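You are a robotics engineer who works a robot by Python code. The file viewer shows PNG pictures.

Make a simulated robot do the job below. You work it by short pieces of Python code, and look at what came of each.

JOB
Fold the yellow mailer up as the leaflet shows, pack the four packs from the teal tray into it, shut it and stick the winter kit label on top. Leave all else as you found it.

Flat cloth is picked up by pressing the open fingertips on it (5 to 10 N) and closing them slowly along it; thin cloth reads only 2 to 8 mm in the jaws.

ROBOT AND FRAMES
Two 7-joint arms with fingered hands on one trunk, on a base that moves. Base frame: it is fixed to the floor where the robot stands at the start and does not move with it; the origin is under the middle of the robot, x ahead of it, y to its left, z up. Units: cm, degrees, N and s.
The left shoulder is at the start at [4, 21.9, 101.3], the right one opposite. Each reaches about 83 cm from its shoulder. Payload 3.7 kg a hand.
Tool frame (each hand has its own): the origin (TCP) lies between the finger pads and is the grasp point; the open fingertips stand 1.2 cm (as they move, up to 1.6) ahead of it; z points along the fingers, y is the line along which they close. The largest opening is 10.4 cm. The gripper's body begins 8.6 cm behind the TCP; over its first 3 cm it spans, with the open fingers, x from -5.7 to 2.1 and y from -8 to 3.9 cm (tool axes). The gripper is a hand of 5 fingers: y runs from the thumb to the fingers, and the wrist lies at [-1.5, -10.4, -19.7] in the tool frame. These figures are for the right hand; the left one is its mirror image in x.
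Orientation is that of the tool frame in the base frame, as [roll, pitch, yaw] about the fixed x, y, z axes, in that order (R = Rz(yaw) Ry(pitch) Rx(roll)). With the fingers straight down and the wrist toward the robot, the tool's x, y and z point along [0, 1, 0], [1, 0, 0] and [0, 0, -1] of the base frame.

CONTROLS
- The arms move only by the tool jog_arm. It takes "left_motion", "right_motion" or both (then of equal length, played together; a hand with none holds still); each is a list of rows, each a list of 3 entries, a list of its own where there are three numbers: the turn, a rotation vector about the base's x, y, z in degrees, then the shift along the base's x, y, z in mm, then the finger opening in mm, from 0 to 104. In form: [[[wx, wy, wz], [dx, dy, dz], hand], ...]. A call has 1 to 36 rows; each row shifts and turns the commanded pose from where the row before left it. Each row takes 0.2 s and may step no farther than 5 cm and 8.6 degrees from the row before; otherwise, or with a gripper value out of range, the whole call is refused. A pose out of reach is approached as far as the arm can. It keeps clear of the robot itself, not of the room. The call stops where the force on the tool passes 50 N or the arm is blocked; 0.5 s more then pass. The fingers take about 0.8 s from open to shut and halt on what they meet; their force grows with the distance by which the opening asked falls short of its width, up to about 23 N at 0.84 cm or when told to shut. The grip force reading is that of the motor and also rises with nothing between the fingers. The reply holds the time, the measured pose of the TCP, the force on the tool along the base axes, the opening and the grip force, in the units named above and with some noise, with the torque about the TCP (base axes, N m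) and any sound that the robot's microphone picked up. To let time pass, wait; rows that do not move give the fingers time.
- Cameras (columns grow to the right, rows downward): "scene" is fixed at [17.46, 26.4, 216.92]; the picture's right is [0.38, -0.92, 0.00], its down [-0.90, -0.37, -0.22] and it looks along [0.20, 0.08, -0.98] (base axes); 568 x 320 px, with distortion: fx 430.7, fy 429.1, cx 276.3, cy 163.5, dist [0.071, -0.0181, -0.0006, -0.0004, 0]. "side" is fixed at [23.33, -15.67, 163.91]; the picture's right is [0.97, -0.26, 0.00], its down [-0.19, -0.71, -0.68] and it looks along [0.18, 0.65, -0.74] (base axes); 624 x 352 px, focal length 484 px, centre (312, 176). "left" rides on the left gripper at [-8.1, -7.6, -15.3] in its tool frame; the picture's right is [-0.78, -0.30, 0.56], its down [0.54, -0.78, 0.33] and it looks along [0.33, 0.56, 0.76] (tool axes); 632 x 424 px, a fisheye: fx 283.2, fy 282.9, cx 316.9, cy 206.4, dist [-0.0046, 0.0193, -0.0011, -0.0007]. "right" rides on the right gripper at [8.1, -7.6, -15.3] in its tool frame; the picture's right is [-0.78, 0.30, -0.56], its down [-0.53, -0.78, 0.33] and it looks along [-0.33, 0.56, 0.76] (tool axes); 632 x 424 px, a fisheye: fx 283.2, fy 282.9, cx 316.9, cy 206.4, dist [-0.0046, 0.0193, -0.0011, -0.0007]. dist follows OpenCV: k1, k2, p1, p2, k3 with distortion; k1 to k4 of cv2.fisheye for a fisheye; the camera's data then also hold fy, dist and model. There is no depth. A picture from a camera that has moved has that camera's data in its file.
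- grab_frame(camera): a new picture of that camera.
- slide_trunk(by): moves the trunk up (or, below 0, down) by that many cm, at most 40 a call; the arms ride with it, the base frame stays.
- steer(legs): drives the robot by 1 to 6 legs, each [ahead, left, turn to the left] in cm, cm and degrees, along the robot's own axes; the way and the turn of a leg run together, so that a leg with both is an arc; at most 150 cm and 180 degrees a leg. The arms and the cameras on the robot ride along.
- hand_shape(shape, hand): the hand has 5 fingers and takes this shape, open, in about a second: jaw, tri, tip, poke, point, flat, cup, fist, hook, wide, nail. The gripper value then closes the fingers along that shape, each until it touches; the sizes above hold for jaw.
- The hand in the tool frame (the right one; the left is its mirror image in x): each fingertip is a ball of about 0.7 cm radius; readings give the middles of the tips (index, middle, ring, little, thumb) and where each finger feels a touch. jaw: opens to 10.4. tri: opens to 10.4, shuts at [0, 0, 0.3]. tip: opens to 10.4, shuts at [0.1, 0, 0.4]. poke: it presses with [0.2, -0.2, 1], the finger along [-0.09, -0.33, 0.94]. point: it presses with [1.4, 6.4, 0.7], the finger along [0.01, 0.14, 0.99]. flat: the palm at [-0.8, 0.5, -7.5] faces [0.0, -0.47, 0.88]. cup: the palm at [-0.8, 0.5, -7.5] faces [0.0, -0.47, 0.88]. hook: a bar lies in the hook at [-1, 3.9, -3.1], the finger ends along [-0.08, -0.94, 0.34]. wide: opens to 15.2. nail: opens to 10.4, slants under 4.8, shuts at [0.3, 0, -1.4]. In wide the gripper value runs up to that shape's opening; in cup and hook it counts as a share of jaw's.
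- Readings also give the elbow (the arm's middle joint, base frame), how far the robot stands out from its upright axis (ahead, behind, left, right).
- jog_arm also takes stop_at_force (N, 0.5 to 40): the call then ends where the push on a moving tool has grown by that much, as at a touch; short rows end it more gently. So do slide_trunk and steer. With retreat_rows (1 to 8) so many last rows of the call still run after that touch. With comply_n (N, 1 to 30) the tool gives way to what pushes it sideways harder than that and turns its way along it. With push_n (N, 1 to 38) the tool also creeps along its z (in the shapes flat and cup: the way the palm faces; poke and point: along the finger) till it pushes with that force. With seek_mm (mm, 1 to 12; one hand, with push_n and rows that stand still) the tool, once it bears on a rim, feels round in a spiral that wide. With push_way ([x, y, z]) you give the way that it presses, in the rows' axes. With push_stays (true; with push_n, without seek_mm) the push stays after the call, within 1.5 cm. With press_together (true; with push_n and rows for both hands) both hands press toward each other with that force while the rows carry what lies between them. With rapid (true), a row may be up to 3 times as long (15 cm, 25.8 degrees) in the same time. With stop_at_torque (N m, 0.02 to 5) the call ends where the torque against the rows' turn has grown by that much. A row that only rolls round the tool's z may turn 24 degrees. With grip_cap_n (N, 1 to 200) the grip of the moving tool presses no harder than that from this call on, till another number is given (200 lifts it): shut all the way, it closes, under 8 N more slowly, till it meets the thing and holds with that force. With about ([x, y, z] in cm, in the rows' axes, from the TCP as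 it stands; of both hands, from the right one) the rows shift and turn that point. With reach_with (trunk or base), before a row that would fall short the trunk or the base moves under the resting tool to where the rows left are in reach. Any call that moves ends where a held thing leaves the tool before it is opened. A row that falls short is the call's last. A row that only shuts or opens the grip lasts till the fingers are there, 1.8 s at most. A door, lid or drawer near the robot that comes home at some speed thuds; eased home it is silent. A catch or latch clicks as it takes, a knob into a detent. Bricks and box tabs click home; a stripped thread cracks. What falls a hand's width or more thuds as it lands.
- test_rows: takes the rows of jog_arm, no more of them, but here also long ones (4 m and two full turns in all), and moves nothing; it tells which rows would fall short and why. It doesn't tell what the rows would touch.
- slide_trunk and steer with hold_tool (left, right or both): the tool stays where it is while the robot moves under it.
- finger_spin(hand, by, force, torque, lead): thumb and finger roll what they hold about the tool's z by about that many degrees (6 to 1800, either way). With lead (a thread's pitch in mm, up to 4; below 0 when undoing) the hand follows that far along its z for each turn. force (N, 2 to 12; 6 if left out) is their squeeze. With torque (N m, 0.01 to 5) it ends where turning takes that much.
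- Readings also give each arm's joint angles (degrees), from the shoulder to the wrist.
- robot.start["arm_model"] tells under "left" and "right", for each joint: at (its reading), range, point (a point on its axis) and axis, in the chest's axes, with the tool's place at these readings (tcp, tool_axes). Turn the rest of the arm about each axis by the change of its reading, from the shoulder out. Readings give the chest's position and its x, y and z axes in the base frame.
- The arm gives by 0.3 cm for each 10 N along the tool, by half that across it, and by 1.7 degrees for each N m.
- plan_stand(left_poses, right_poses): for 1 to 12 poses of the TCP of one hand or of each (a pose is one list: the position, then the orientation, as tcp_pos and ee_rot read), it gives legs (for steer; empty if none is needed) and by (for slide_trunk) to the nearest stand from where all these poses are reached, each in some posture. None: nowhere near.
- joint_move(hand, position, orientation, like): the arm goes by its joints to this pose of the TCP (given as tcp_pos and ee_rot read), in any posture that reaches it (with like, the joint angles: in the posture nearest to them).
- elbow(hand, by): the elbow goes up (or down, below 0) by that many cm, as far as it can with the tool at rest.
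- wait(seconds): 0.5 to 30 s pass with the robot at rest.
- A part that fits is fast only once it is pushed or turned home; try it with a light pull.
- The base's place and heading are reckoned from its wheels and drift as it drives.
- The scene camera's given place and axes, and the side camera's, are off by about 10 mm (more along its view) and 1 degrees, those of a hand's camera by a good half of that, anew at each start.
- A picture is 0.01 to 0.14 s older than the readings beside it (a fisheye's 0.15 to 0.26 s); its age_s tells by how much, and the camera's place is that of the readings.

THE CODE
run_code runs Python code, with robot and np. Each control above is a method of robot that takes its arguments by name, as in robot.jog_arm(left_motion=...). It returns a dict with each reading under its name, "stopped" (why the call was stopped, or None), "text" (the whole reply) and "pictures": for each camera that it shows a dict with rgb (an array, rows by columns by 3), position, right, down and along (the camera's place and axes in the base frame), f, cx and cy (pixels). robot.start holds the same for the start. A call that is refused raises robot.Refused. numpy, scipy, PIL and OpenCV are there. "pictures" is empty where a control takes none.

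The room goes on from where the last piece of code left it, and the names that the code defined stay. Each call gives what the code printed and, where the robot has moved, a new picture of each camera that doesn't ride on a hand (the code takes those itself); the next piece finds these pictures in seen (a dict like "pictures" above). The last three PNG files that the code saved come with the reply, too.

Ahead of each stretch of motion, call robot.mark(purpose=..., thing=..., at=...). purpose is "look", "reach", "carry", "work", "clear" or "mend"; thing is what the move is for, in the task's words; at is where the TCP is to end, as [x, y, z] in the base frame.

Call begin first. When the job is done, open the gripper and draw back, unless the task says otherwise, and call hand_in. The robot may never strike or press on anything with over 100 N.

Request:
begin()

```text
The code runs in /workdir/runs/start0.
time: 0.0
left_tcp_pos: [36.86, 46.08, 100.36]
left_ee_rot: [-180.0, 0.2, 90.0]
left_ft_force: [0.2, -0.2, -0.6]
left_moment: [0.0, 0.01, -0.03]
left_gripper_width: 10.37
left_finger_force: 0.1
left_shape: jaw
left_fingertips: [[-0.69, 5.82, 0.22], [1.07, 5.92, 0.39], [2.85, 5.98, -0.03], [4.33, 5.68, -1.87], [0.0, -5.88, 0.15]]
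left_joint angles: [15.4, 84.8, 28.8, 108.8, 87.6, -98.2, 16.3]
left_elbow: [6.11, 53.72, 99.82]
right_tcp_pos: [42.54, 0.21, 102.43]
right_ee_rot: [179.9, 0.1, 90.1]
right_ft_force: [0.0, -0.5, 0.7]
right_moment: [0.03, 0.01, 0.03]
right_gripper_width: 10.37
right_finger_force: 0.0
right_shape: jaw
right_fingertips: [[0.56, 5.75, 0.28], [-1.14, 5.87, 0.47], [-2.75, 5.9, 0.0], [-4.3, 5.7, -1.92], [-0.04, -5.88, 0.21]]
right_joint angles: [109.3, 16.4, -70.2, 104.6, -103.4, 107.9, -96.9]
right_elbow: [33.07, -29.17, 112.32]
trunk travel left (down, up): [-25.0, 22.1]
robot x, y, heading: [-0.0, -0.04, -0.1]
stands out: [50.2, 41.9, 60.0, 35.2]
chest position: [0.08, 0.35, 101.22]
chest axes: [[1.0, 0.0, -0.0007], [0.0, 1.0, -0.002], [0.0007, 0.002, 1.0]]
at 0 s; pictures: scene, side
```

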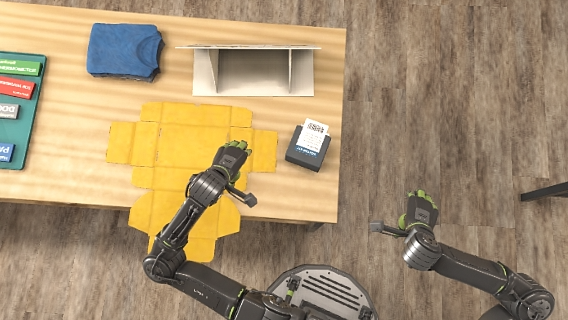

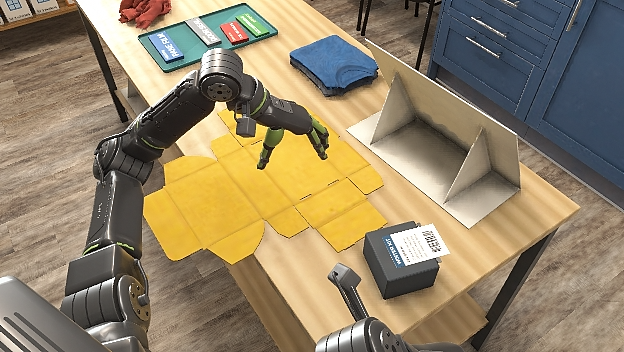

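```python
from PIL import Image
import os
print(os.getcwd())
print(robot.start.keys())
for k,v in robot.start['pictures'].items():
    print(k,{a:b for a,b in v.items() if a!='rgb'})
def save(p,name,s=2,box=None):
    im=Image.fromarray(p['rgb'] if isinstance(p,dict) else p)
    if box: im=im.crop(box)
    im=im.resize((int(im.width*s),int(im.height*s)),Image.LANCZOS); im.save(name)
P=robot.start['pictures']
save(P['scene'],'scene.png',3)
save(P['side'],'side.png',3)
l=robot.grab_frame(camera='left'); r=robot.grab_frame(camera='right')
print(l.keys())
print(l['text'])
a=np.hstack([l['pictures']['left']['rgb'],r['pictures']['right']['rgb']])
save(a,'hands.png',1.5)
print(robot.start['arm_model'])
```

```text
/workdir/runs/start0
dict_keys(['stopped', 'text', 'time', 'left_tcp_pos', 'left_ee_rot', 'left_ft_force', 'left_moment', 'left_gripper_width', 'left_finger_force', 'left_shape', 'left_fingertips', 'left_joint angles', 'left_elbow', 'right_tcp_pos', 'right_ee_rot', 'right_ft_force', 'right_moment', 'right_gripper_width', 'right_finger_force', 'right_shape', 'right_fingertips', 'right_joint angles', 'right_elbow', 'trunk travel left (down, up)', 'robot x, y, heading', 'stands out', 'chest position', 'chest axes', 'pictures', 'arm_model'])
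scene {'position': array([ 17.46,  26.4 , 216.92]), 'right': array([ 0.3811, -0.9246,  0.    ]), 'down': array([-0.9015, -0.3716, -0.2217]), 'along': array([ 0.205 ,  0.0845, -0.9751]), 'f': 430.7, 'cx': 276.3, 'cy': 163.5, 'fy': 429.1, 'dist': array([ 0.071 , -0.0181, -0.0006, -0.0004,  0.    ]), 'model': 'radial', 'age_s': 0.061}
right {'position': array([ 34.94,   8.6 , 117.53]), 'right': array([ 0.2967, -0.7755,  0.5573]), 'down': array([-0.7766, -0.5356, -0.3318]), 'along': array([ 0.5558, -0.3343, -0.7611]), 'f': 283.2, 'cx': 316.9, 'cy': 206.4, 'fy': 282.9, 'dist': array([-0.0046,  0.0193, -0.0011, -0.0007]), 'model': 'fisheye', 'age_s': 0.232}
left {'position': array([ 29.33,  37.97, 115.67]), 'right': array([-0.296 , -0.7774, -0.5551]), 'down': array([-0.7773,  0.5337, -0.3331]), 'along': array([ 0.5552,  0.3328, -0.7622]), 'f': 283.2, 'cx': 316.9, 'cy': 206.4, 'fy': 282.9, 'dist': array([-0.0046,  0.0193, -0.0011, -0.0007]), 'model': 'fisheye', 'age_s': 0.209}
side {'position': array([ 23.33, -15.67, 163.91]), 'right': array([ 0.9658, -0.2592,  0.    ]), 'down': array([-0.1906, -0.71  , -0.6779]), 'along': array([ 0.1757,  0.6547, -0.7352]), 'f': 483.6, 'cx': 312.0, 'cy': 176.0, 'age_s': 0.056}
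dict_keys(['stopped', 'text', 'taken', 'pictures'])
taken
{'left': {'at': [15.38, 84.78, 28.77, 108.77, 87.61, -98.24, 16.33], 'range': [[-66.0, 170.0], [-23.0, 147.0], [-147.0, 147.0], [2.0, 144.0], [-164.0, 164.0], [-115.0, 115.0], [-172.0, 172.0]], 'point': [[3.93, 14.86, 0.09], [3.93, 21.71, 0.11], [4.16, 31.19, -0.71], [6.13, 53.39, -1.22], [12.94, 52.67, 5.49], [26.31, 47.09, 19.14], [29.62, 47.1, 14.75]], 'axis': [[0.0, -1.0, -0.002], [0.964, -0.0005, 0.2658], [-0.0242, -0.996, 0.0857], [0.696, -0.0783, -0.7138], [-0.6717, 0.2804, -0.6857], [-0.2246, -0.9591, -0.1723], [-0.6024, -0.0023, 0.7982]], 'slides': [False, False, False, False, False, False, False], 'tcp': [36.77, 45.65, -0.58], 'tool_axes': [[0.0001, 1.0, 0.003], [1.0, -0.0001, 0.0007], [0.0007, 0.003, -1.0]]}, 'right': {'at': [109.3, 16.37, -70.2, 104.57, -103.44, 107.86, -96.88], 'range': [[-66.0, 170.0], [-23.0, 147.0], [-147.0, 147.0], [2.0, 144.0], [-164.0, 164.0], [-115.0, 115.0], [-172.0, 172.0]], 'point': [[3.93, -15.27, 0.03], [3.93, -22.12, 0.02], [12.55, -24.81, 3.04], [32.92, -29.28, 10.9], [33.86, -20.53, 14.68], [31.99, -1.73, 20.98], [35.3, -1.72, 16.59]], 'axis': [[0.0, -1.0, -0.002], [0.3312, 0.0019, -0.9436], [0.9053, -0.2826, 0.3172], [-0.4017, -0.3267, 0.8555], [-0.0941, 0.944, 0.3163], [-0.7926, 0.1212, -0.5976], [0.6022, 0.0026, -0.7983]], 'slides': [False, False, False, False, False, False, False], 'tcp': [42.45, -0.17, 1.26], 'tool_axes': [[-0.0004, 1.0, 0.003], [1.0, 0.0004, 0.0005], [0.0005, 0.003, -1.0]]}}
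at 0 s; pictures: scene.png, side.png, hands.png
```

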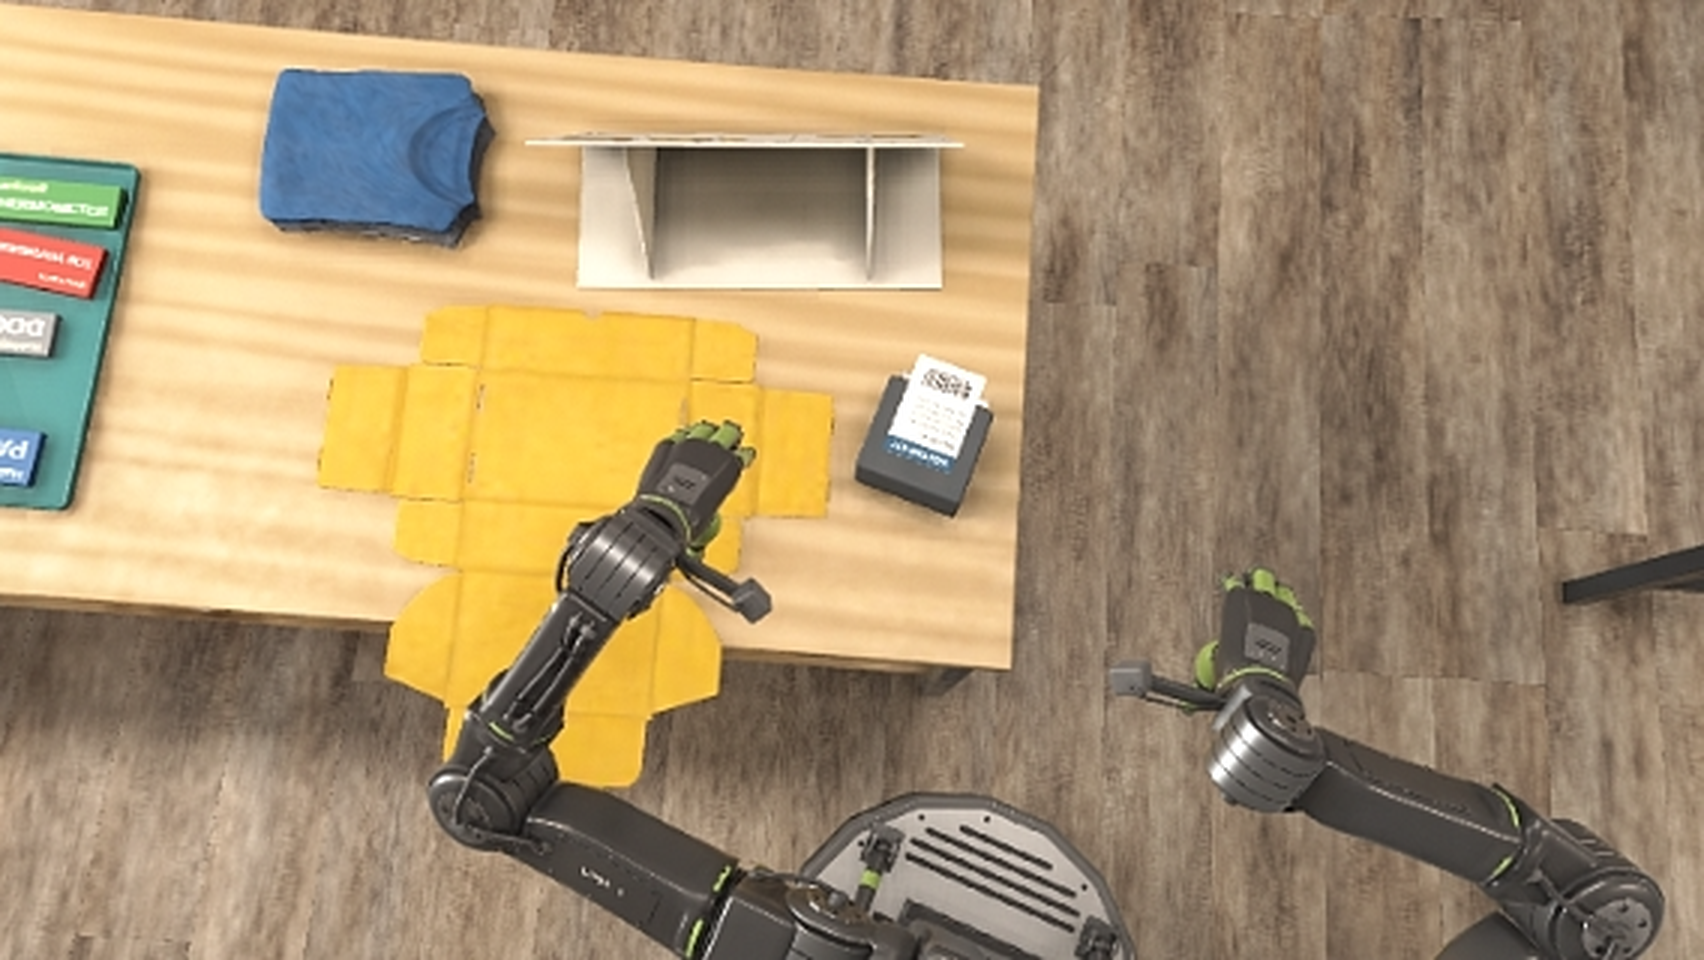

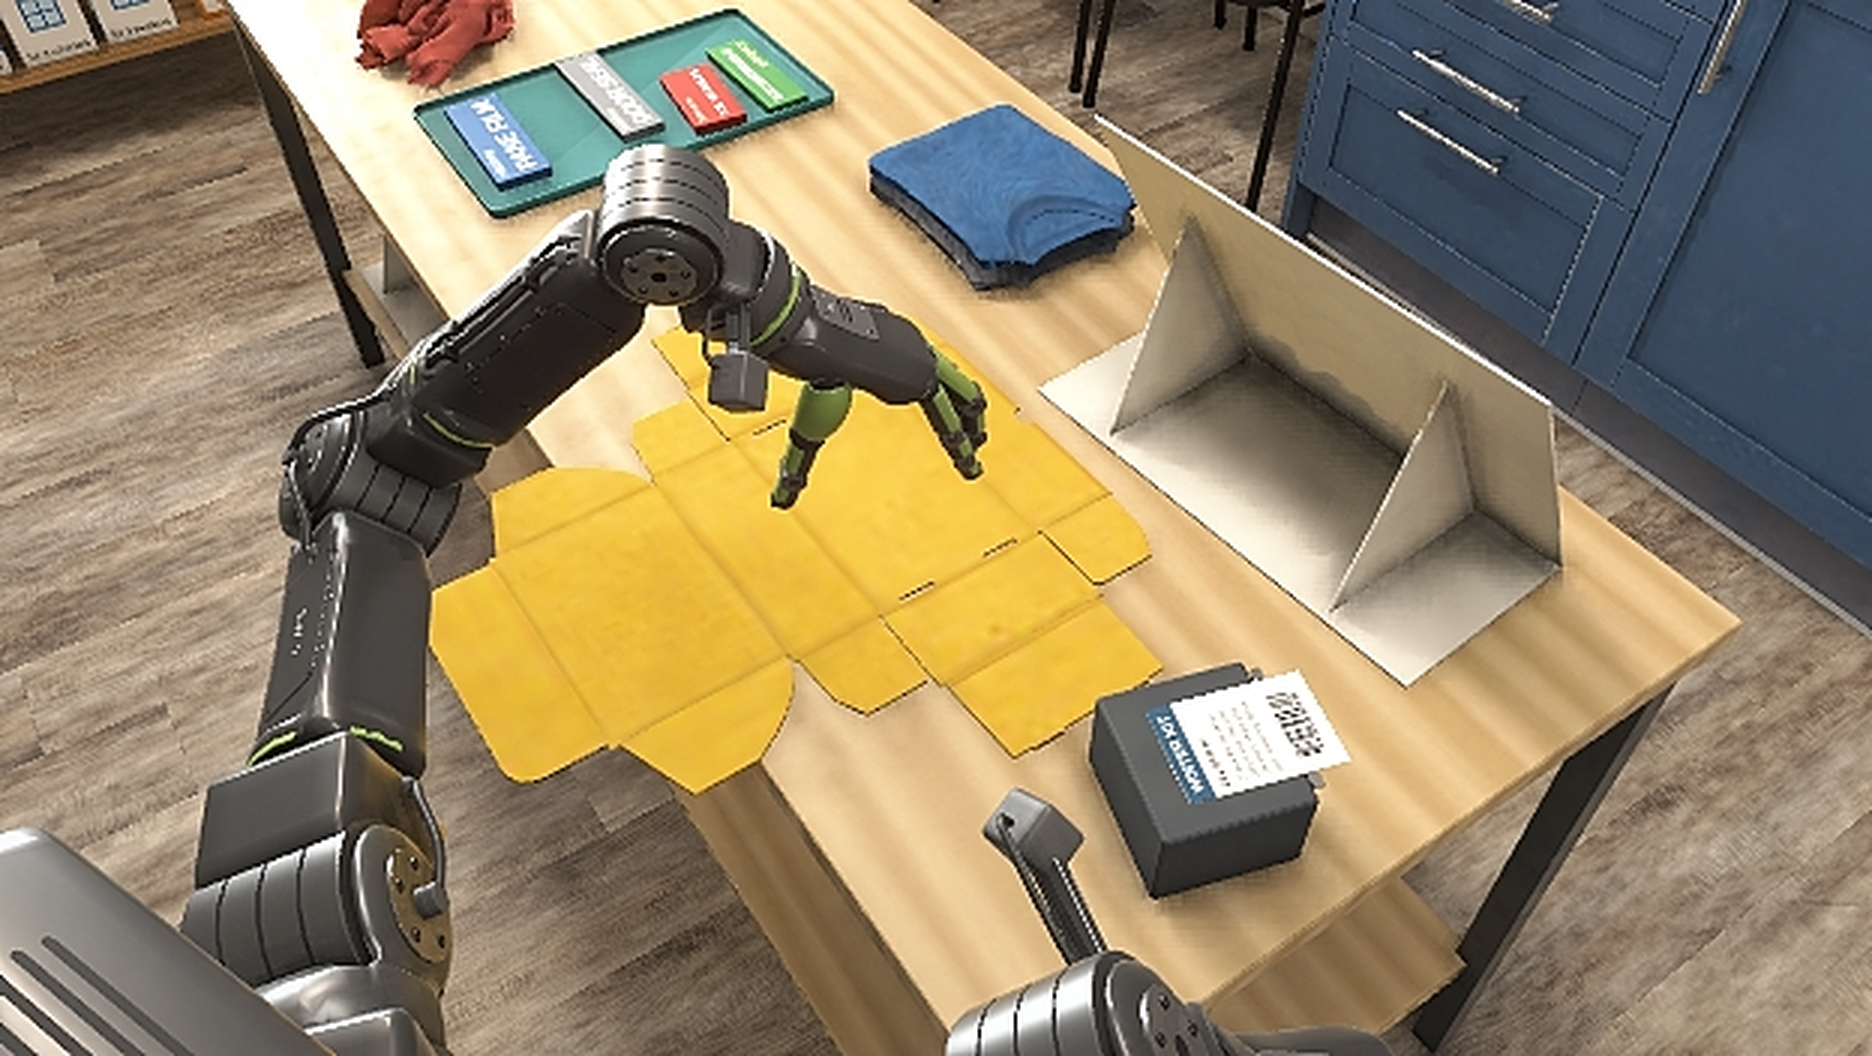

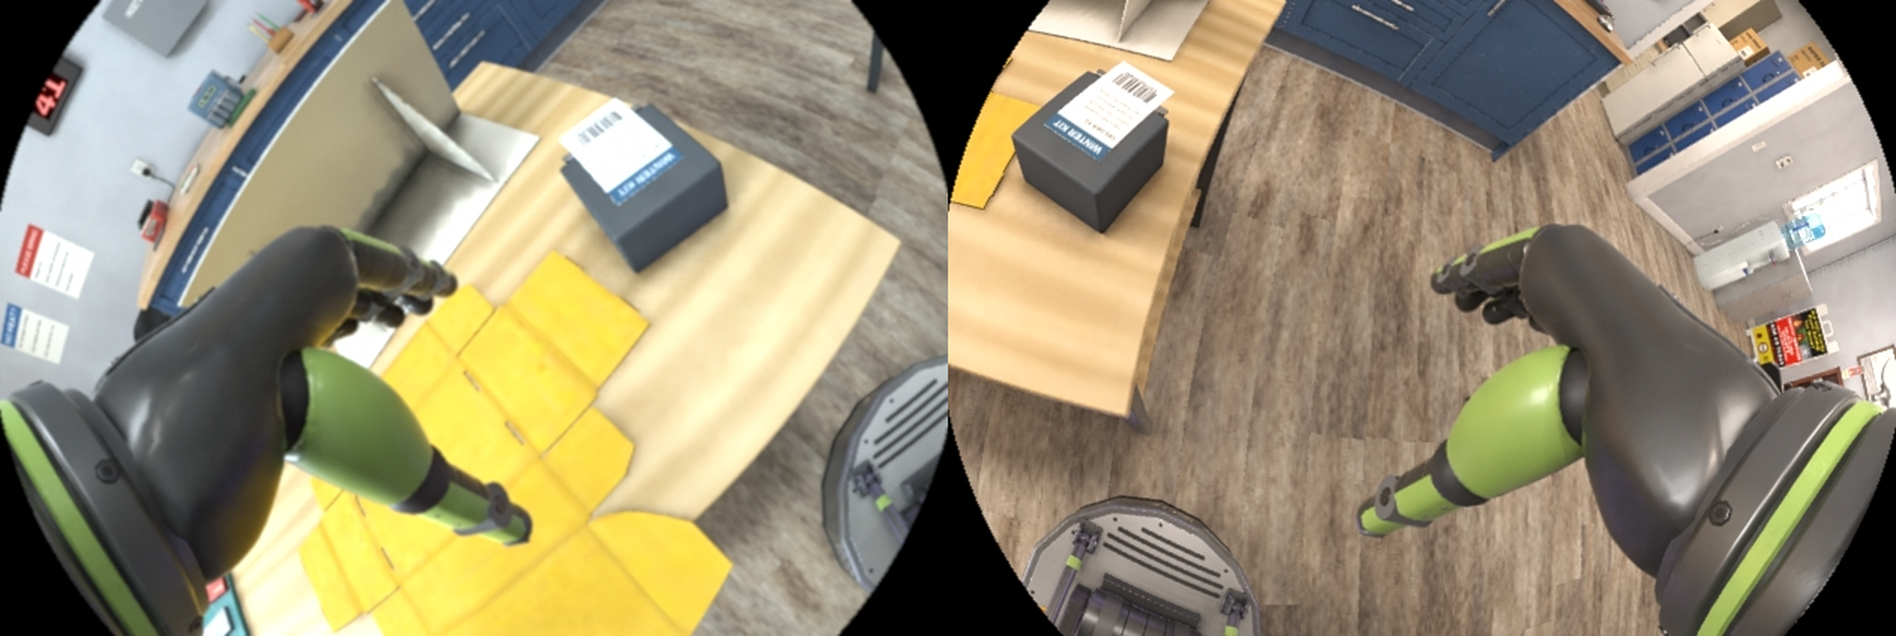

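```python
import cv2
from scipy.spatial.transform import Rotation as Rot
from scipy.optimize import least_squares
np.set_printoptions(precision=2,suppress=True,linewidth=150)
def camR(c): return np.array([c['right'],c['down'],c['along']],float)
def Kof(c): return np.array([[c['f'],0,c['cx']],[0,c.get('fy',c['f']),c['cy']],[0,0,1.]])
def proj(c,X):
    X=np.atleast_2d(np.array(X,float)); Y=(X-c['position'])@camR(c).T
    f=c['f'];fy=c.get('fy',f); m=c.get('model')
    if m=='fisheye':
        r=np.hypot(Y[:,0],Y[:,1]); th=np.arctan2(r,Y[:,2]); k=c['dist']
        td=th*(1+k[0]*th**2+k[1]*th**4+k[2]*th**6+k[3]*th**8)
        s=td/np.maximum(r,1e-9); x=Y[:,0]*s;y=Y[:,1]*s
    else:
        x=Y[:,0]/Y[:,2];y=Y[:,1]/Y[:,2]
        if m=='radial':
            k1,k2,p1,p2,k3=c['dist'];r2=x*x+y*y;g=1+k1*r2+k2*r2**2+k3*r2**3
            x,y=x*g+2*p1*x*y+p2*(r2+2*x*x), y*g+p1*(r2+2*y*y)+2*p2*x*y
    return np.c_[f*x+c['cx'],fy*y+c['cy']]
def ray(c,uv):
    uv=np.atleast_2d(np.array(uv,float)); m=c.get('model')
    x=(uv[:,0]-c['cx'])/c['f'];y=(uv[:,1]-c['cy'])/c.get('fy',c['f'])
    if m=='fisheye':
        td=np.hypot(x,y);th=td.copy();k=c['dist']
        for i in range(20): th=td/(1+k[0]*th**2+k[1]*th**4+k[2]*th**6+k[3]*th**8)
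        s=np.sin(th)/np.maximum(td,1e-9);d=np.c_[x*s,y*s,np.cos(th)]
    else:
        if m=='radial':
            p=cv2.undistortPoints(uv.reshape(-1,1,2),Kof(c),np.array(c['dist'])).reshape(-1,2);x,y=p.T
        d=np.c_[x,y,np.ones(len(x))]
    d=d@camR(c); return d/np.linalg.norm(d,axis=1)[:,None]
def onz(c,uv,z):
    d=ray(c,uv);t=(z-c['position'][2])/d[:,2];return c['position']+d*t[:,None]
def tri(obs):
    A=np.zeros((3,3));b=np.zeros(3)
    for c,uv in obs:
        d=ray(c,uv)[0];M=np.eye(3)-np.outer(d,d);A+=M;b+=M@c['position']
    X=np.linalg.solve(A,b)
    return X,[float(np.linalg.norm(proj(c,X)[0]-uv)) for c,uv in obs]
sc,sd=P['scene'],P['side']; L0=l['pictures']['left'];R0=r['pictures']['right']
def u(x,y,s=3,o=(0,0)): return np.array([(x+.5)/s-.5+o[0],(y+.5)/s-.5+o[1]])
pairs={'table far right':[(sc,u(1037,87)),(sd,u(1740,625)),(L0,u(484,62,1.5))],
'table near right':[(sc,u(1010,668)),(L0,u(900,240,1.5)),(R0,u(1130-948,416,1.5))],
'stand base nr':[(sc,u(941,289)),(sd,u(1406,685)),(L0,u(540,135,1.5)),(R0,u(1173-948,60,1.5))],
'stand base nl':[(sc,u(579,287)),(sd,u(1040,388))],
'stand top r':[(sc,u(963,145)),(sd,u(1550,403))],
'stand top l':[(sc,u(527,143)),(sd,u(1097,118))],
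'flap r near':[(sc,u(826,516)),(sd,u(1016,757)),(L0,u(648,323,1.5)),(R0,u(986-948,208,1.5))],
'flap r far':[(sc,u(833,395)),(sd,u(1163,670)),(L0,u(556,251,1.5))],
'lid wing r':[(sc,u(719,694)),(sd,u(697,793)),(L0,u(731,567,1.5))],
'label far r':[(sc,u(986,376)),(sd,u(1350,762)),(R0,u(1174-948,91,1.5))],
'label far l':[(sc,u(920,354)),(sd,u(1298,671)),(R0,u(1122-948,61,1.5))],
'tray nr':[(sc,u(68,508)),(sd,u(495,217))],
'tray fr':[(sc,u(140,167)),(sd,u(835,98))],
}
for k,v in pairs.items(): print(k,*tri(v))
```

```text
table far right [100.42  35.12  78.47] [2.177887987939461, 2.7778317431172206, 1.3792828166856668]
table near right [36.59 13.27 77.65] [1.4833549869262084, 0.9677951414463456, 2.6066808092015066]
stand base nr [72.6  36.11 79.51] [1.4950263813939804, 1.8032138878788555, 2.3093153137784688, 0.2965014272539159]
stand base nl [57.06 73.56 79.28] [1.4142131520561847, 1.8298467825856803]
stand top r [ 76.46  37.49 104.66] [1.6680717461735202, 2.7073364393115766]
stand top l [ 61.01  75.61 104.07] [2.0411329703826464, 2.5519799222958195]
flap r near [43.95 38.16 78.12] [1.2054773926504212, 1.9597120424131402, 3.492568493540215, 1.245207692237083]
flap r far [56.58 42.54 78.58] [1.2463360947731965, 2.0457992301771064, 1.8482021069780927]
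lid wing r [21.55 41.22 78.04] [1.1524158810469072, 0.4792702299461303, 3.0736246426313953]
label far r [62.3  27.42 86.42] [1.5131779431607164, 2.025275843076431, 1.934684343338514]
label far l [62.   34.75 86.39] [1.3541766402058897, 1.0574007049345815, 1.599955356482402]
tray nr [ 12.9  113.14  78.36] [2.6652284464123697, 2.8669464740434076]
tray fr [ 50.52 124.9   79.18] [3.0861655611072516, 3.1828711717652722]
at 0 s; pictures: none, as the robot has not moved
```

```python
a=np.radians(18.9); eu=np.array([np.cos(a),np.sin(a),0]); ev=np.array([-np.sin(a),np.cos(a),0]); ez=np.array([0,0,1.])
TB=np.array([eu,ev,ez]).T  # table-> base
def toT(X): return np.array(X)@TB
def toB(X): return np.array(X)@TB.T
for k,v in pairs.items(): print(k,toT(tri(v)[0]))
print('cabinet foot', toT(onz(sd,[u(1290,235),u(1870,630)],0)), toT(onz(R0,[u(1265-948,50,1.5),u(1495-948,160,1.5)],0)))
print('black thing', toT(onz(sc,[u(1565,592),u(1700,565)],0)), toT(onz(L0,[u(873,92,1.5)],0)))
for z in (10,20,30): print('base rim',z,onz(sc,[u(940,793),u(800,865),u(1135,950),u(1070,845)],z))
def ortho(c,z,ur,vr,s=10,grid=5,name=None):
    us=np.arange(ur[1],ur[0],-1/s);vs=np.arange(vr[1],vr[0],-1/s)
    V,U=np.meshgrid(vs,us);X=toB(np.c_[U.ravel(),V.ravel(),np.full(U.size,z)])
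    p=proj(c,X).reshape(U.shape+(2,)).astype(np.float32)
    im=cv2.remap(c['rgb'],p[...,0],p[...,1],cv2.INTER_CUBIC)
    if grid:
        for g in np.arange(np.ceil(ur[0]/grid)*grid,ur[1],grid):
            y=int((ur[1]-g)*s);cv2.line(im,(0,y),(12,y),(255,0,0),1);cv2.putText(im,'%g'%g,(14,y+4),0,0.4,(255,0,0),1)
            for h in np.arange(np.ceil(vr[0]/grid)*grid,vr[1],grid):
                cv2.circle(im,(int((vr[1]-h)*s),y),1,(0,0,255),-1)
        for g in np.arange(np.ceil(vr[0]/grid)*grid,vr[1],grid):
            x=int((vr[1]-g)*s);cv2.line(im,(x,0),(x,12),(255,0,0),1);cv2.putText(im,'%g'%g,(x-8,26),0,0.4,(255,0,0),1)
    if name: Image.fromarray(im).save(name)
    return im
ortho(sc,78.3,(15,110),(-5,130),10,name='o1.png');ortho(sd,78.3,(15,110),(-5,130),10,name='o2.png')
save(sc,'c.png',10,(165,35,330,60))
```

```text
table far right [106.38   0.69  78.47]
table near right [38.91  0.71 77.65]
stand base nr [80.38 10.65 79.51]
stand base nl [77.81 51.11 79.28]
stand top r [ 84.48  10.7  104.66]
stand top l [ 82.21  51.77 104.07]
flap r near [53.94 21.87 78.12]
flap r far [67.31 21.92 78.58]
lid wing r [33.74 32.02 78.04]
label far r [67.83  5.76 86.42]
label far l [69.91 12.79 86.39]
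tray nr [ 48.85 102.86  78.36]
tray fr [ 88.25 101.81  79.18]
cabinet foot [[198.87 128.5    0.  ]
 [202.06  11.38   0.  ]] [[ 201.03    7.3     0.  ]
 [ 201.86 -122.81    0.  ]]
black thing [[  64.58 -100.46    0.  ]
 [  70.54 -122.28    0.  ]] [[  65.38 -102.01    0.  ]]
base rim 10 [[ 22.9   10.14  10.  ]
 [  4.73  26.1   10.  ]
 [ 12.83 -25.13  10.  ]
 [ 23.34 -11.07  10.  ]]
base rim 20 [[ 22.64  10.92  20.  ]
 [  5.34  26.12  20.  ]
 [ 13.06 -22.64  20.  ]
 [ 23.06  -9.26  20.  ]]
base rim 30 [[ 22.38  11.71  30.  ]
 [  5.96  26.13  30.  ]
 [ 13.28 -20.15  30.  ]
 [ 22.78  -7.45  30.  ]]
at 0 s; pictures: o1.png, o2.png, c.png
```

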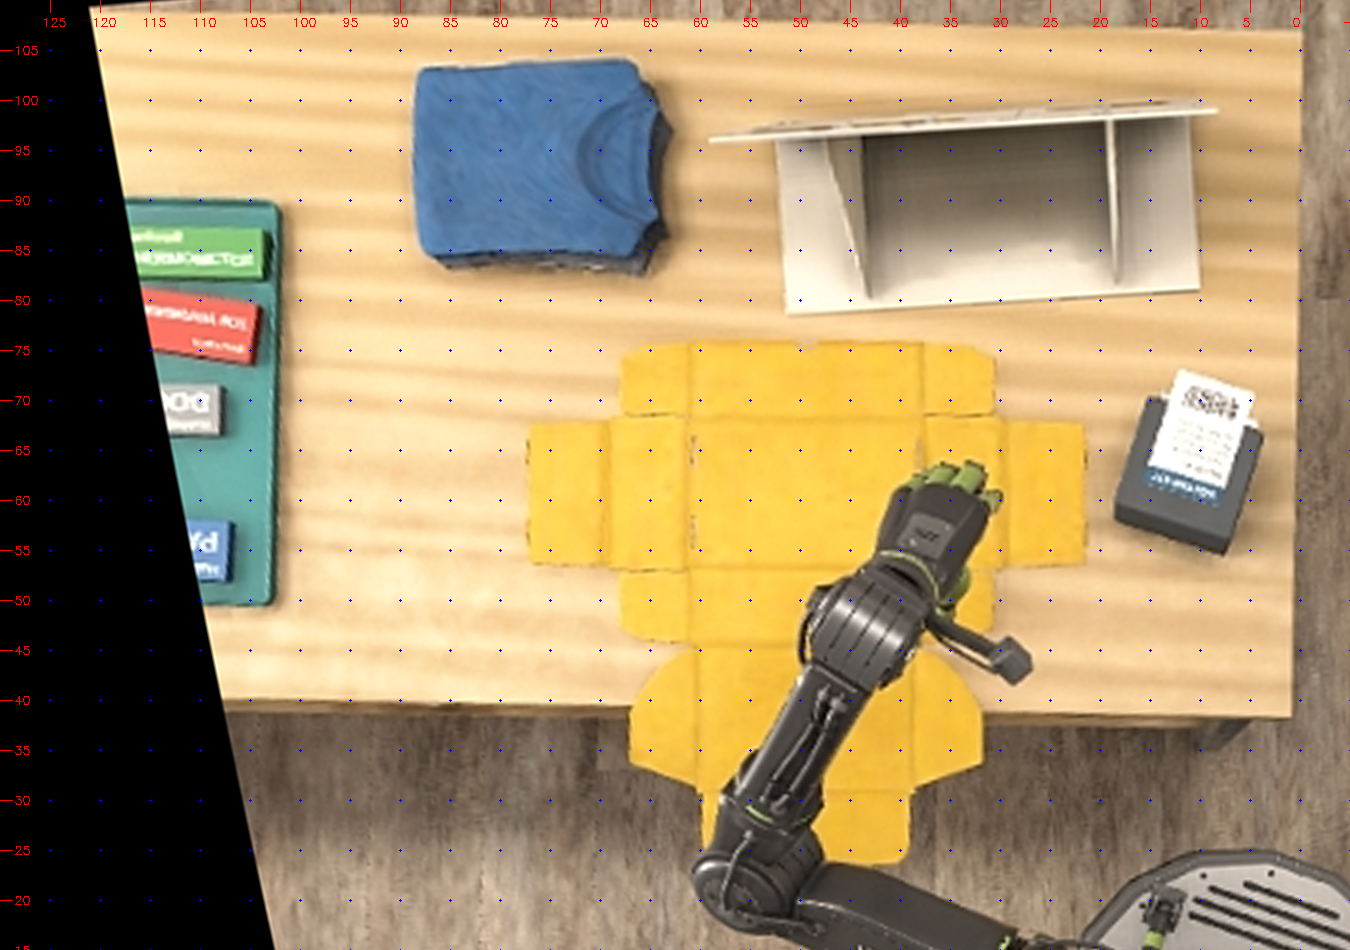

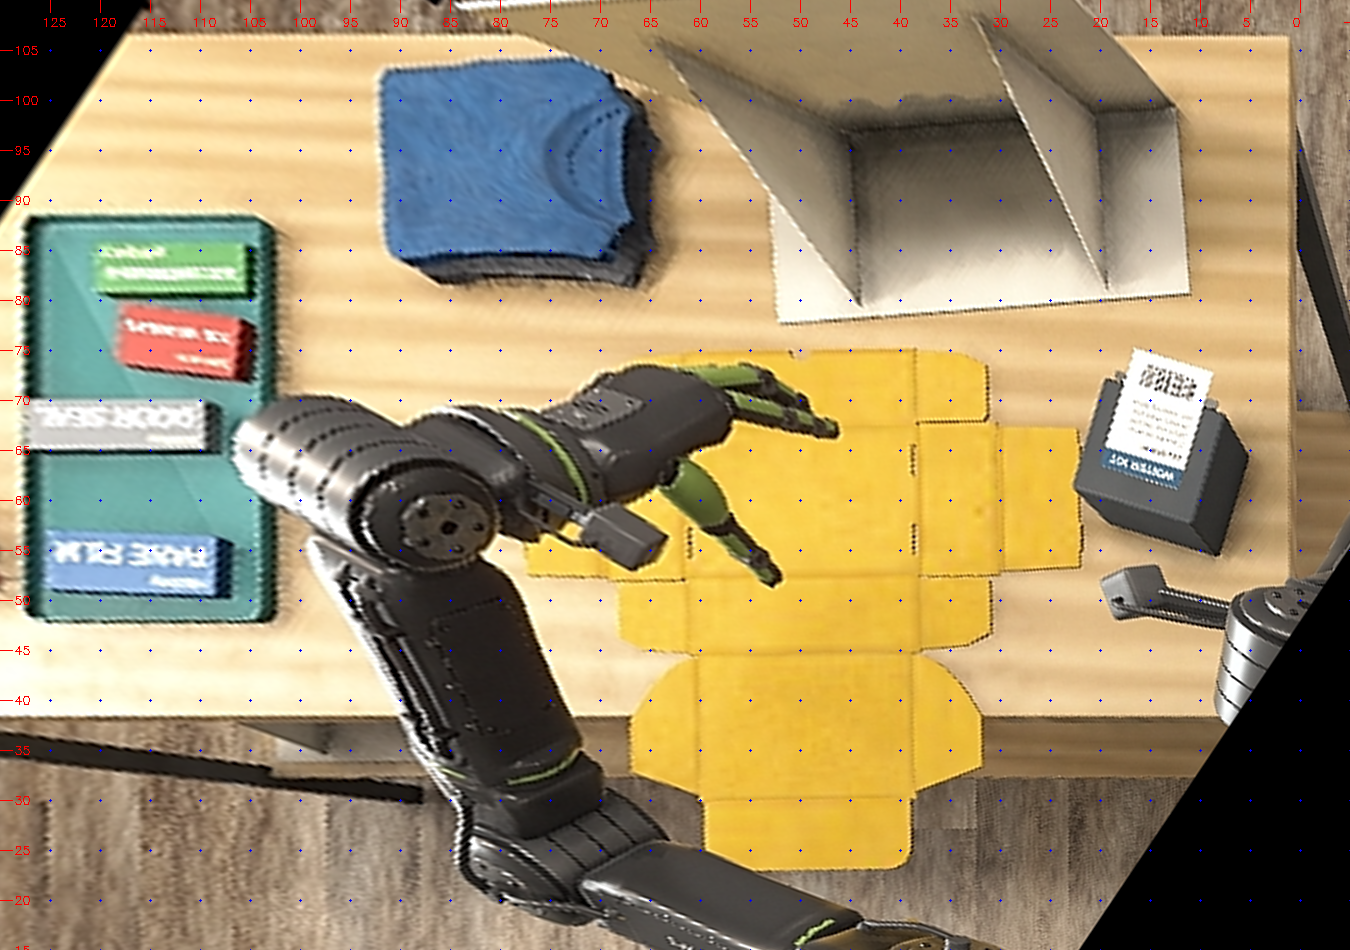

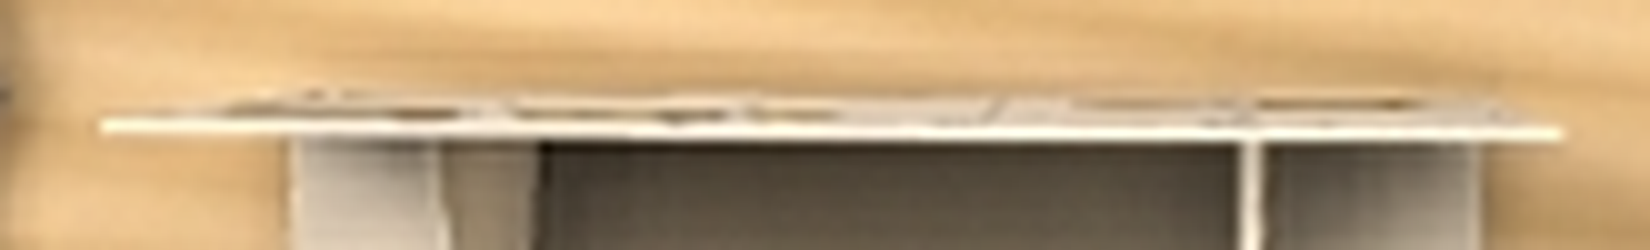

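```python
AM=robot.start['arm_model']
def rv(v): return Rot.from_rotvec(v).as_matrix()
def axrot(ax,th):
    x,y,z=ax;c=np.cos(th);s=np.sin(th);C=1-c
    return np.array([[c+x*x*C,x*y*C-z*s,x*z*C+y*s],[y*x*C+z*s,c+y*y*C,y*z*C-x*s],[z*x*C-y*s,z*y*C+x*s,c+z*z*C]])
MD={h:dict(at=np.array(AM[h]['at']),rng=np.array(AM[h]['range']),pt=np.array(AM[h]['point']),ax=np.array([np.array(x)/np.linalg.norm(x) for x in AM[h]['axis']]),tcp=np.array(AM[h]['tcp']),R=np.array(AM[h]['tool_axes']).T) for h in AM}
def fk(h,q,full=False):
    m=MD[h];R=np.eye(3);t=np.zeros(3);pts=[];axs=[]
    for i in range(7):
        pts.append(R@m['pt'][i]+t);axs.append(R@m['ax'][i])
        Ri=axrot(m['ax'][i],np.radians(q[i]-m['at'][i]));ti=m['pt'][i]-Ri@m['pt'][i]
        t=R@ti+t;R=R@Ri
    p=R@m['tcp']+t;Rt=R@m['R']
    return (p,Rt,np.array(pts),np.array(axs)) if full else (p,Rt)
def ik(h,p,R,q0,it=60):
    q=np.array(q0,float);m=MD[h]
    for k in range(it):
        pc,Rc,pts,axs=fk(h,q,True)
        e=np.r_[p-pc,20*Rot.from_matrix(R@Rc.T).as_rotvec()]
        if np.linalg.norm(e)<0.02:break
        J=np.vstack([np.cross(axs,pc-pts).T,20*axs.T])
        dq=np.degrees(J.T@np.linalg.solve(J@J.T+4*np.eye(6),e))
        qn=q+dq; lock=(qn<m['rng'][:,0]+2)|(qn>m['rng'][:,1]-2)
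        if lock.any():
            J[:,lock]=0;dq=np.degrees(J.T@np.linalg.solve(J@J.T+4*np.eye(6),e))
        dq*=min(1,15/max(1e-9,np.abs(dq).max()))
        q=np.clip(q+dq,m['rng'][:,0]+2,m['rng'][:,1]-2)
    return q,float(np.linalg.norm(e))
S=robot.start
def Rof(s,h): return Rot.from_euler('xyz',s[h+'_ee_rot'],degrees=True).as_matrix()
# camera in tool frame
CAM={}
for h,c in (('left',L0),('right',R0)):
    Rt=Rof(S,h);CAM[h]=dict(p=Rt.T@(c['position']-S[h+'_tcp_pos']),R=camR(c)@Rt,c={k:v for k,v in c.items() if k!='rgb'})
    print(h,CAM[h]['p'],CAM[h]['R'])
def camat(h,p,R):
    c=dict(CAM[h]['c']);c['position']=p+R@CAM[h]['p'];M=CAM[h]['R']@R.T;c['right'],c['down'],c['along']=M;return c
def Rz(d): return axrot([0,0,1],np.radians(d))
def Rx(d): return axrot([1,0,0],np.radians(d))
def Ry(d): return axrot([0,1,0],np.radians(d))
leaf=toB(np.array([[84.4,10.7,104.5],[82.2,51.8,104.5],[97,52.5,78.5],[99.3,11.5,78.5]]))
lc=leaf.mean(0);ln=np.cross(leaf[1]-leaf[0],leaf[3]-leaf[0]);ln/=np.linalg.norm(ln);ln*=np.sign(ln[2]);print(toT(ln))
# search: robot stand (u,v,heading) + left arm joints
def cost(x,h,chz,show=False):
    q=x[:7];bu,bv,hd=x[7:]
    Rb=Rz(hd+18.9);o=toB([bu,bv,chz])
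    p,R,pts,_=fk(h,q,True);p=Rb@p+o;R=Rb@R;pts=pts@Rb.T+o
    c=camat(h,p,R);uv=proj(c,np.vstack([leaf,lc]))
    d=c['position']-lc;D=np.linalg.norm(d);cs=d@ln/D
    tgt=np.array([400,125]) if h=='left' else np.array([232,125])
    res=[*(uv[4]-tgt)/15,(D-36)/2,max(0,0.85-cs)*25,bu/25,max(0,bv+36)/1,hd/60,*(q-MD[h]['at'])/70,max(0,q[5]**2-105**2)/300,max(0,25-q[3])/3]
    if show: print(h,'q',q,'base',x[7:],'tcp',toT(p),'cam',toT(c['position']),'cos',cs,'D',D,'\nuv',uv,'\npts',toT(pts[[1,3,5]]),'\nR',TB.T@R)
    return res
for h in ('left','right'):
    best=None
    for t in range(12):
        rs=np.random.RandomState(t);x0=np.r_[np.clip(MD[h]['at']+rs.randn(7)*30,MD[h]['rng'][:,0]+6,MD[h]['rng'][:,1]-6),70,-36,20]
        s_=least_squares(cost,x0,bounds=(np.r_[MD[h]['rng'][:,0]+5,0,-60,-30],np.r_[MD[h]['rng'][:,1]-5,140,-30,120]),args=(h,101.2))
        if best is None or s_.cost<best.cost:best=s_
    print(best.cost);cost(best.x,h,101.2,True)
```

```text
left [ -8.16  -7.53 -15.28] [[-0.78 -0.3   0.56]
 [ 0.53 -0.78  0.33]
 [ 0.34  0.56  0.76]]
right [  8.38  -7.56 -15.13] [[-0.78  0.3  -0.56]
 [-0.53 -0.78  0.33]
 [-0.33  0.55  0.76]]
[0.87 0.05 0.5 ]
4.244186324415505
left q [-27.76 129.22 -20.23  47.06  -6.1  -46.36  -4.05] base [ 48.14 -35.94 -29.16] tcp [123.58  17.69 131.29] cam [111.98  17.05 116.39] cos 0.8406854733276042 D 35.82855853763949 
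uv [[  42.85 -534.85]
 [ 883.6    40.4 ]
 [ 634.37 -273.91]
 [ 386.27  306.19]
 [ 400.51  125.47]] 
pts [[ 62.16 -18.9  101.31]
 [ 83.71  -2.32 117.77]
 [111.81   6.02 116.26]] 
R [[ 0.32  0.94  0.12]
 [-0.89  0.25  0.39]
 [ 0.33 -0.24  0.91]]
3.670888068302032
right q [ 95.15  42.79 -50.32  28.25 -70.08 105.01 -80.25] base [ 48.89 -35.94  76.8 ] tcp [ 96.73  14.85 105.13] cam [113.88  14.67 112.99] cos 0.8357603613116761 D 35.85631656018031 
uv [[340.27 315.3 ]
 [ 92.77 180.59]
 [180.09  21.28]
 [431.68  79.46]
 [232.71 125.91]] 
pts [[ 71.32 -37.16 101.22]
 [ 96.71 -18.36 104.65]
 [113.51   3.53 114.66]] 
R [[ 0.45  0.02 -0.89]
 [ 0.89  0.11  0.45]
 [ 0.11 -0.99  0.04]]
at 0 s; pictures: none, as the robot has not moved
```

```python
def cost(x,h,chz,show=False):
    q=x[:7];bu,bv,hd=x[7:]
    Rb=Rz(hd+18.9);o=toB([bu,bv,chz])
    p,R,pts,_=fk(h,q,True);p=Rb@p+o;R=Rb@R;pts=pts@Rb.T+o
    c=camat(h,p,R);uv=proj(c,np.vstack([leaf,lc]))
    d=c['position']-lc;D=np.linalg.norm(d);cs=d@ln/D
    tgt=np.array([440,150]) if h=='left' else np.array([192,150])
    e=ray(c,tgt)[0]+d/D
    clr=(p-lc)@ln
    res=[*(e*15),(D-34)/2,max(0,0.88-cs)*25,bu/25,max(0,bv+36)/1,hd/50,*(q-MD[h]['at'])/70,max(0,q[5]**2-105**2)/300,max(0,25-q[3])/3,max(0,16-clr)/2]
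    if show: print(h,'q',q,'base',x[7:],'tcp',toT(p),'cam',toT(c['position']),'cos',cs,'D',D,'\nuv',uv.round().tolist(),'\npts',toT(pts[[1,3,5]]).round(1).tolist(),'\nR',(TB.T@R).round(2).tolist())
    return res
sols={}
for h in ('left','right'):
    out=[]
    for t in range(10):
        rs=np.random.RandomState(t);x0=np.r_[np.clip(MD[h]['at']+rs.randn(7)*30,MD[h]['rng'][:,0]+6,MD[h]['rng'][:,1]-6),70,-36,20]
        s_=least_squares(cost,x0,bounds=(np.r_[MD[h]['rng'][:,0]+5,0,-60,-30],np.r_[MD[h]['rng'][:,1]-5,140,-30,120]),args=(h,110))
        out.append((s_.cost,s_.x))
    out.sort(key=lambda t:t[0]);sols[h]=out
    last=-1
    for c_,x in out[:6]:
        if c_-last>0.01: print(c_);cost(x,h,110,True)
        last=c_
```

```text
3.924591406711063
left q [ -23.28  118.52  -27.88   34.57   90.49 -105.08    7.82] base [ 55.67 -35.96 -28.5 ] tcp [ 97.97  27.46 110.73] cam [113.74  17.13 111.91] cos 0.8652432699859628 D 34.00733638301548 
uv [[514.0, 380.0], [292.0, 188.0], [379.0, 39.0], [655.0, 113.0], [443.0, 154.0]] 
pts [[69.5, -18.8, 110.1], [89.4, 2.6, 122.6], [114.3, 18.2, 122.9]] 
R [[-0.33, 0.15, -0.93], [0.39, 0.92, 0.01], [0.86, -0.36, -0.36]]
5.071173615960777
right q [  91.33   42.62  -57.67   29.45  -87.78  104.98 -125.12] base [ 57.55 -35.9   82.75] tcp [102.86  16.38 101.84] cam [111.16  21.84 117.89] cos 0.873464628454933 D 34.7805261170299 
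uv [[200.0, 380.0], [21.0, 82.0], [207.0, 22.0], [357.0, 222.0], [189.0, 152.0]] 
pts [[80.0, -34.8, 110.0], [103.2, -13.1, 111.6], [116.5, 12.0, 119.0]] 
R [[-0.25, 0.4, -0.88], [0.91, 0.42, -0.07], [0.34, -0.82, -0.46]]
at 0 s; pictures: none, as the robot has not moved
```

```python
RD=np.array([[0,1,0],[1,0,0],[0,0,-1.]]).T   # fingers down, y ahead
ST={'s':robot.start}
CMD={h:dict(p=np.array(S[h+'_tcp_pos'],float),R=Rof(S,h),g=104.) for h in ('left','right')}
def sync(hs=('left','right')):
    s=ST['s']
    for h in hs: CMD[h]['p']=np.array(s[h+'_tcp_pos'],float);CMD[h]['R']=Rof(s,h)
def rvec(R): return Rot.from_matrix(R).as_rotvec()
def seg_n(a,b,vp,vr): return max(np.linalg.norm(b[0]-a[0])/vp,np.degrees(np.linalg.norm(rvec(b[1]@a[1].T)))/vr)
def sample(way,ts,n,ease=True,smooth=0):
    # way: list of (p,R,g); ts: cumulative params
    T=ts[-1];x=np.arange(1,n+1)/n
    if ease and n>=5:
        w=np.ones(n);w[0]=w[-1]=0.45;w[1]=w[-2]=0.85;x=np.cumsum(w)/w.sum()
    out=[]
    for t in x*T:
        i=min(max(np.searchsorted(ts,t-1e-9)-1,0),len(way)-2);f=(t-ts[i])/max(ts[i+1]-ts[i],1e-9);A,B=way[i],way[i+1]
        out.append((A[0]+(B[0]-A[0])*f,rv(rvec(B[1]@A[1].T)*f)@A[1],A[2]+(B[2]-A[2])*f))
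    return out
def torows(h,poses):
    p,R=CMD[h]['p'],CMD[h]['R'];rows=[]
    for q,Q,g in poses:
        rows.append([np.degrees(rvec(Q@R.T)).round(3).tolist(),((q-p)*10).round(2).tolist(),float(np.clip(g,0,152))]);p,R=q,Q
    return rows
def show(s,hs=('left','right')):
    print('t',s['time'],'stopped',s['stopped'])
    for h in hs:
        print(h,'T',toT(s[h+'_tcp_pos']),'err',toT(np.array(s[h+'_tcp_pos'])-CMD[h]['p']),'rot err',np.degrees(rvec(Rof(s,h)@CMD[h]['R'].T)).round(1),'F',toT(s[h+'_ft_force']),'w',s[h+'_gripper_width'],'ff',s[h+'_finger_force'],'q',np.round(s[h+'_joint angles']))
    for ln_ in s['text'].split('\n'):
        if not any(ln_.startswith(k) for k in ('time','left_tcp','left_ee','left_ft','left_mom','left_grip','left_finger_f','left_shape','left_fingertips','left_joint','left_elbow','right_tcp','right_ee','right_ft','right_mom','right_grip','right_finger_f','right_shape','right_fingertips','right_joint','right_elbow','trunk travel','stands out','chest','robot x')): print('  |',ln_)
def plan(left=None,right=None,vp=3.5,vr=6.5,ease=True,hold=0):
    # waypoints in base frame (p,R,g); None keeps the previous value. Both hands: same number of waypoints
    W={}
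    for h,w in (('left',left),('right',right)):
        if w is None: continue
        c=CMD[h];L=[(c['p'],c['R'],c['g'])]
        for p,R,g in w: L.append((L[-1][0] if p is None else np.array(p,float),L[-1][1] if R is None else R,L[-1][2] if g is None else g))
        W[h]=L
    m=len(next(iter(W.values())))
    d=[max(max(seg_n(L[i],L[i+1],vp,vr),abs(L[i][2]-L[i+1][2])/30,0.05) for L in W.values()) for i in range(m-1)]
    ts=np.r_[0,np.cumsum(d)];n=max(1,int(np.ceil(ts[-1])));n+=1 if (n>=4 and ease) else 0
    out={h:sample(L,ts,n,ease) for h,L in W.items()}
    for h in out: out[h]+= [out[h][-1]]*hold
    return out
def play(PL,quiet=False,**kw):
    n=len(next(iter(PL.values())));k=int(np.ceil(n/36));sz=int(np.ceil(n/k))
    for i in range(0,n,sz):
        args={h+'_motion':torows(h,v[i:i+sz]) for h,v in PL.items()}
        s=robot.jog_arm(**args,**kw);ST['s']=s
        for h,v in PL.items():
            e=v[i:i+sz][-1];CMD[h].update(p=e[0],R=e[1],g=e[2])
        if s['stopped']:
            if not quiet: show(s,PL.keys())
            sync(PL.keys());return s
    if not quiet: show(s,PL.keys())
    return s
def test(PL):
    n=len(next(iter(PL.values())));st=int(np.ceil(n/36))
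    return robot.test_rows(**{h+'_motion':torows(h,v[::-1][::st][::-1]) for h,v in PL.items()})['text']
def move(left=None,right=None,vp=3.5,vr=6.5,ease=True,hold=0,quiet=False,**kw): return play(plan(left,right,vp,vr,ease,hold),quiet,**kw)
def grab(*cams):
    o=[robot.grab_frame(camera=c)['pictures'][c] for c in cams];return o if len(o)>1 else o[0]
rel=Rz(-85)@np.array([116-95,25+35,0])+[0,0,99]
print(rel)
PL=plan(right=[(rel,Rz(42)@RD,104)]);print(len(PL['right']),test(PL))
Rb=Rz(85+18.9);c=camat('right',Rb@rel+toB([95,-35,0]),Rb@Rz(42)@RD);print(toT(c['position']),proj(c,leaf))
```

```text
[ 61.6  -15.69  99.  ]
9 right hand would fall short: row 8, 9 (row 8: joint 7 at its end (1 is at the shoulder); short by 2.0 cm and 4.0 degrees; another posture of the arm reaches the last pose; with reach_with the robot looks for a place from which the rows are in reach)
right fingertips at the last pose, as now bent (base frame): [[65.5, -11.4, 98.8], [66.7, -12.6, 98.7], [67.8, -13.9, 99.1], [68.7, -15.1, 100.9], [57.2, -19.7, 98.9]]
[113.86  13.92 114.13] [[ 48.8  -81.52]
 [363.62 -26.03]
 [316.51 129.25]
 [ 86.37 202.36]]
at 0 s; pictures: scene, side
```

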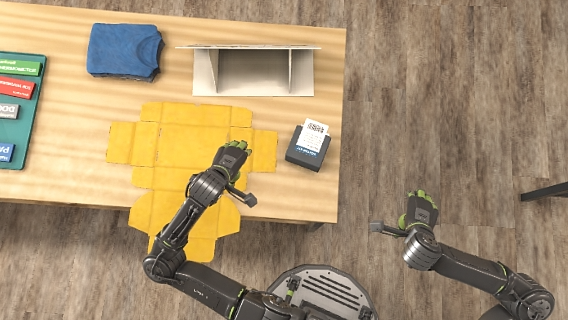

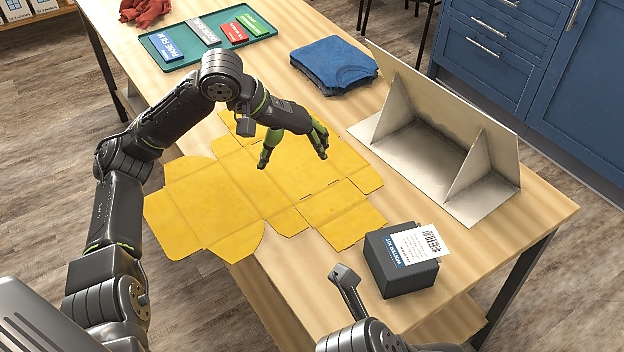

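```python
def cost2(q,base,show_=False):
    h='right';bu,bv,hd=base;Rb=Rz(hd+18.9);o=toB([bu,bv,101.2])
    p0,R0_,pts,_=fk(h,q,True);p=Rb@p0+o;R=Rb@R0_;pts=pts@Rb.T+o
    c=camat(h,p,R);uv=proj(c,np.vstack([leaf,lc]))
    d=c['position']-lc;D=np.linalg.norm(d);cs=d@ln/D
    e=ray(c,[185,165])[0]+d/D
    res=[*(e*25),(D-36)/2,max(0,0.9-cs)*20,*(q-MD[h]['at'])/60,max(0,q[5]**2-105**2)/300,max(0,35-q[3])/3,max(0,16-(p-lc)@ln)/2]
    if show_: print('q',q,'tcp',toT(p),'cam',toT(c['position']),'cos',cs,'D',D,'\nuv',uv.round().tolist(),'\npts',toT(pts[[1,3,5]]).round(1).tolist(),'\nrel',p0,np.degrees(rvec(R0_@RD.T)))
    return res
for base in ((85,-35,80),(95,-35,85),(105,-35,90)):
    s_=least_squares(cost2,MD['right']['at'],args=(base,));print(base,s_.cost);cost2(s_.x,base,True)
    p0,R0_=fk('right',s_.x);PL=plan(right=[(p0+S['chest position'],R0_,104)]);print(len(PL['right']),test(PL))
    if base[0]==95: LOOK=(p0+S['chest position'],R0_)
```

```text
(85, -35, 80) 0.36771376725947885
q [ 89.91  33.51 -55.21  70.68 -83.94  95.9  -90.13] tcp [106.4   17.78 100.68] cam [113.37  21.89 117.73] cos 0.89509548463015 D 35.99058929673617 
uv [[151.0, 383.0], [43.0, 62.0], [230.0, 40.0], [336.0, 262.0], [185.0, 165.0]] 
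pts [[107.5, -35.0, 101.2], [128.1, -10.8, 102.3], [120.1, 12.8, 117.7]] 
rel [ 55.69 -11.91  -0.52] [ 47.61  37.21 -36.43]
12 every row is in reach
right fingertips at the last pose, as now bent (base frame): [[59.8, -12.5, 96.7], [58.6, -13.3, 95.8], [57.5, -14.5, 95.2], [56.8, -16.8, 95.6], [51.9, -10.0, 105.0]]
(95, -35, 85) 0.2973499681178448
q [ 90.08  30.76 -56.47  75.76 -88.13  92.51 -89.8 ] tcp [107.8   19.33 100.42] cam [113.08  22.61 118.24] cos 0.8958248293610923 D 36.002430251518334 
uv [[114.0, 374.0], [67.0, 31.0], [251.0, 49.0], [315.0, 287.0], [185.0, 165.0]] 
pts [[117.4, -33.0, 101.2], [134.6, -6.3, 102.4], [121.1, 14.7, 117.8]] 
rel [55.24 -8.02 -0.78] [ 45.19  31.9  -31.13]
11 every row is in reach
right fingertips at the last pose, as now bent (base frame): [[59.8, -8.5, 96.9], [58.8, -9.5, 95.9], [57.8, -10.8, 95.3], [57.2, -13.1, 95.7], [50.9, -6.2, 104.2]]
(105, -35, 90) 0.2586934767848031
q [ 90.16  26.82 -58.12  78.46 -93.52  88.53 -88.74] tcp [108.9   20.59  99.94] cam [113.12  22.6  118.22] cos 0.896303741779459 D 36.01790322872752 
uv [[81.0, 360.0], [92.0, 12.0], [268.0, 61.0], [295.0, 306.0], [185.0, 165.0]] 
pts [[127.1, -31.1, 101.2], [139.9, -2.0, 102.4], [122.0, 15.8, 117.4]] 
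rel [55.59 -3.9  -1.26] [ 43.98  26.56 -27.28]
10 every row is in reach
right fingertips at the last pose, as now bent (base frame): [[60.6, -4.4, 96.9], [59.7, -5.4, 95.9], [58.8, -6.8, 95.2], [58.2, -9.1, 95.7], [50.9, -2.1, 103.2]]
at 0 s; pictures: scene, side
```

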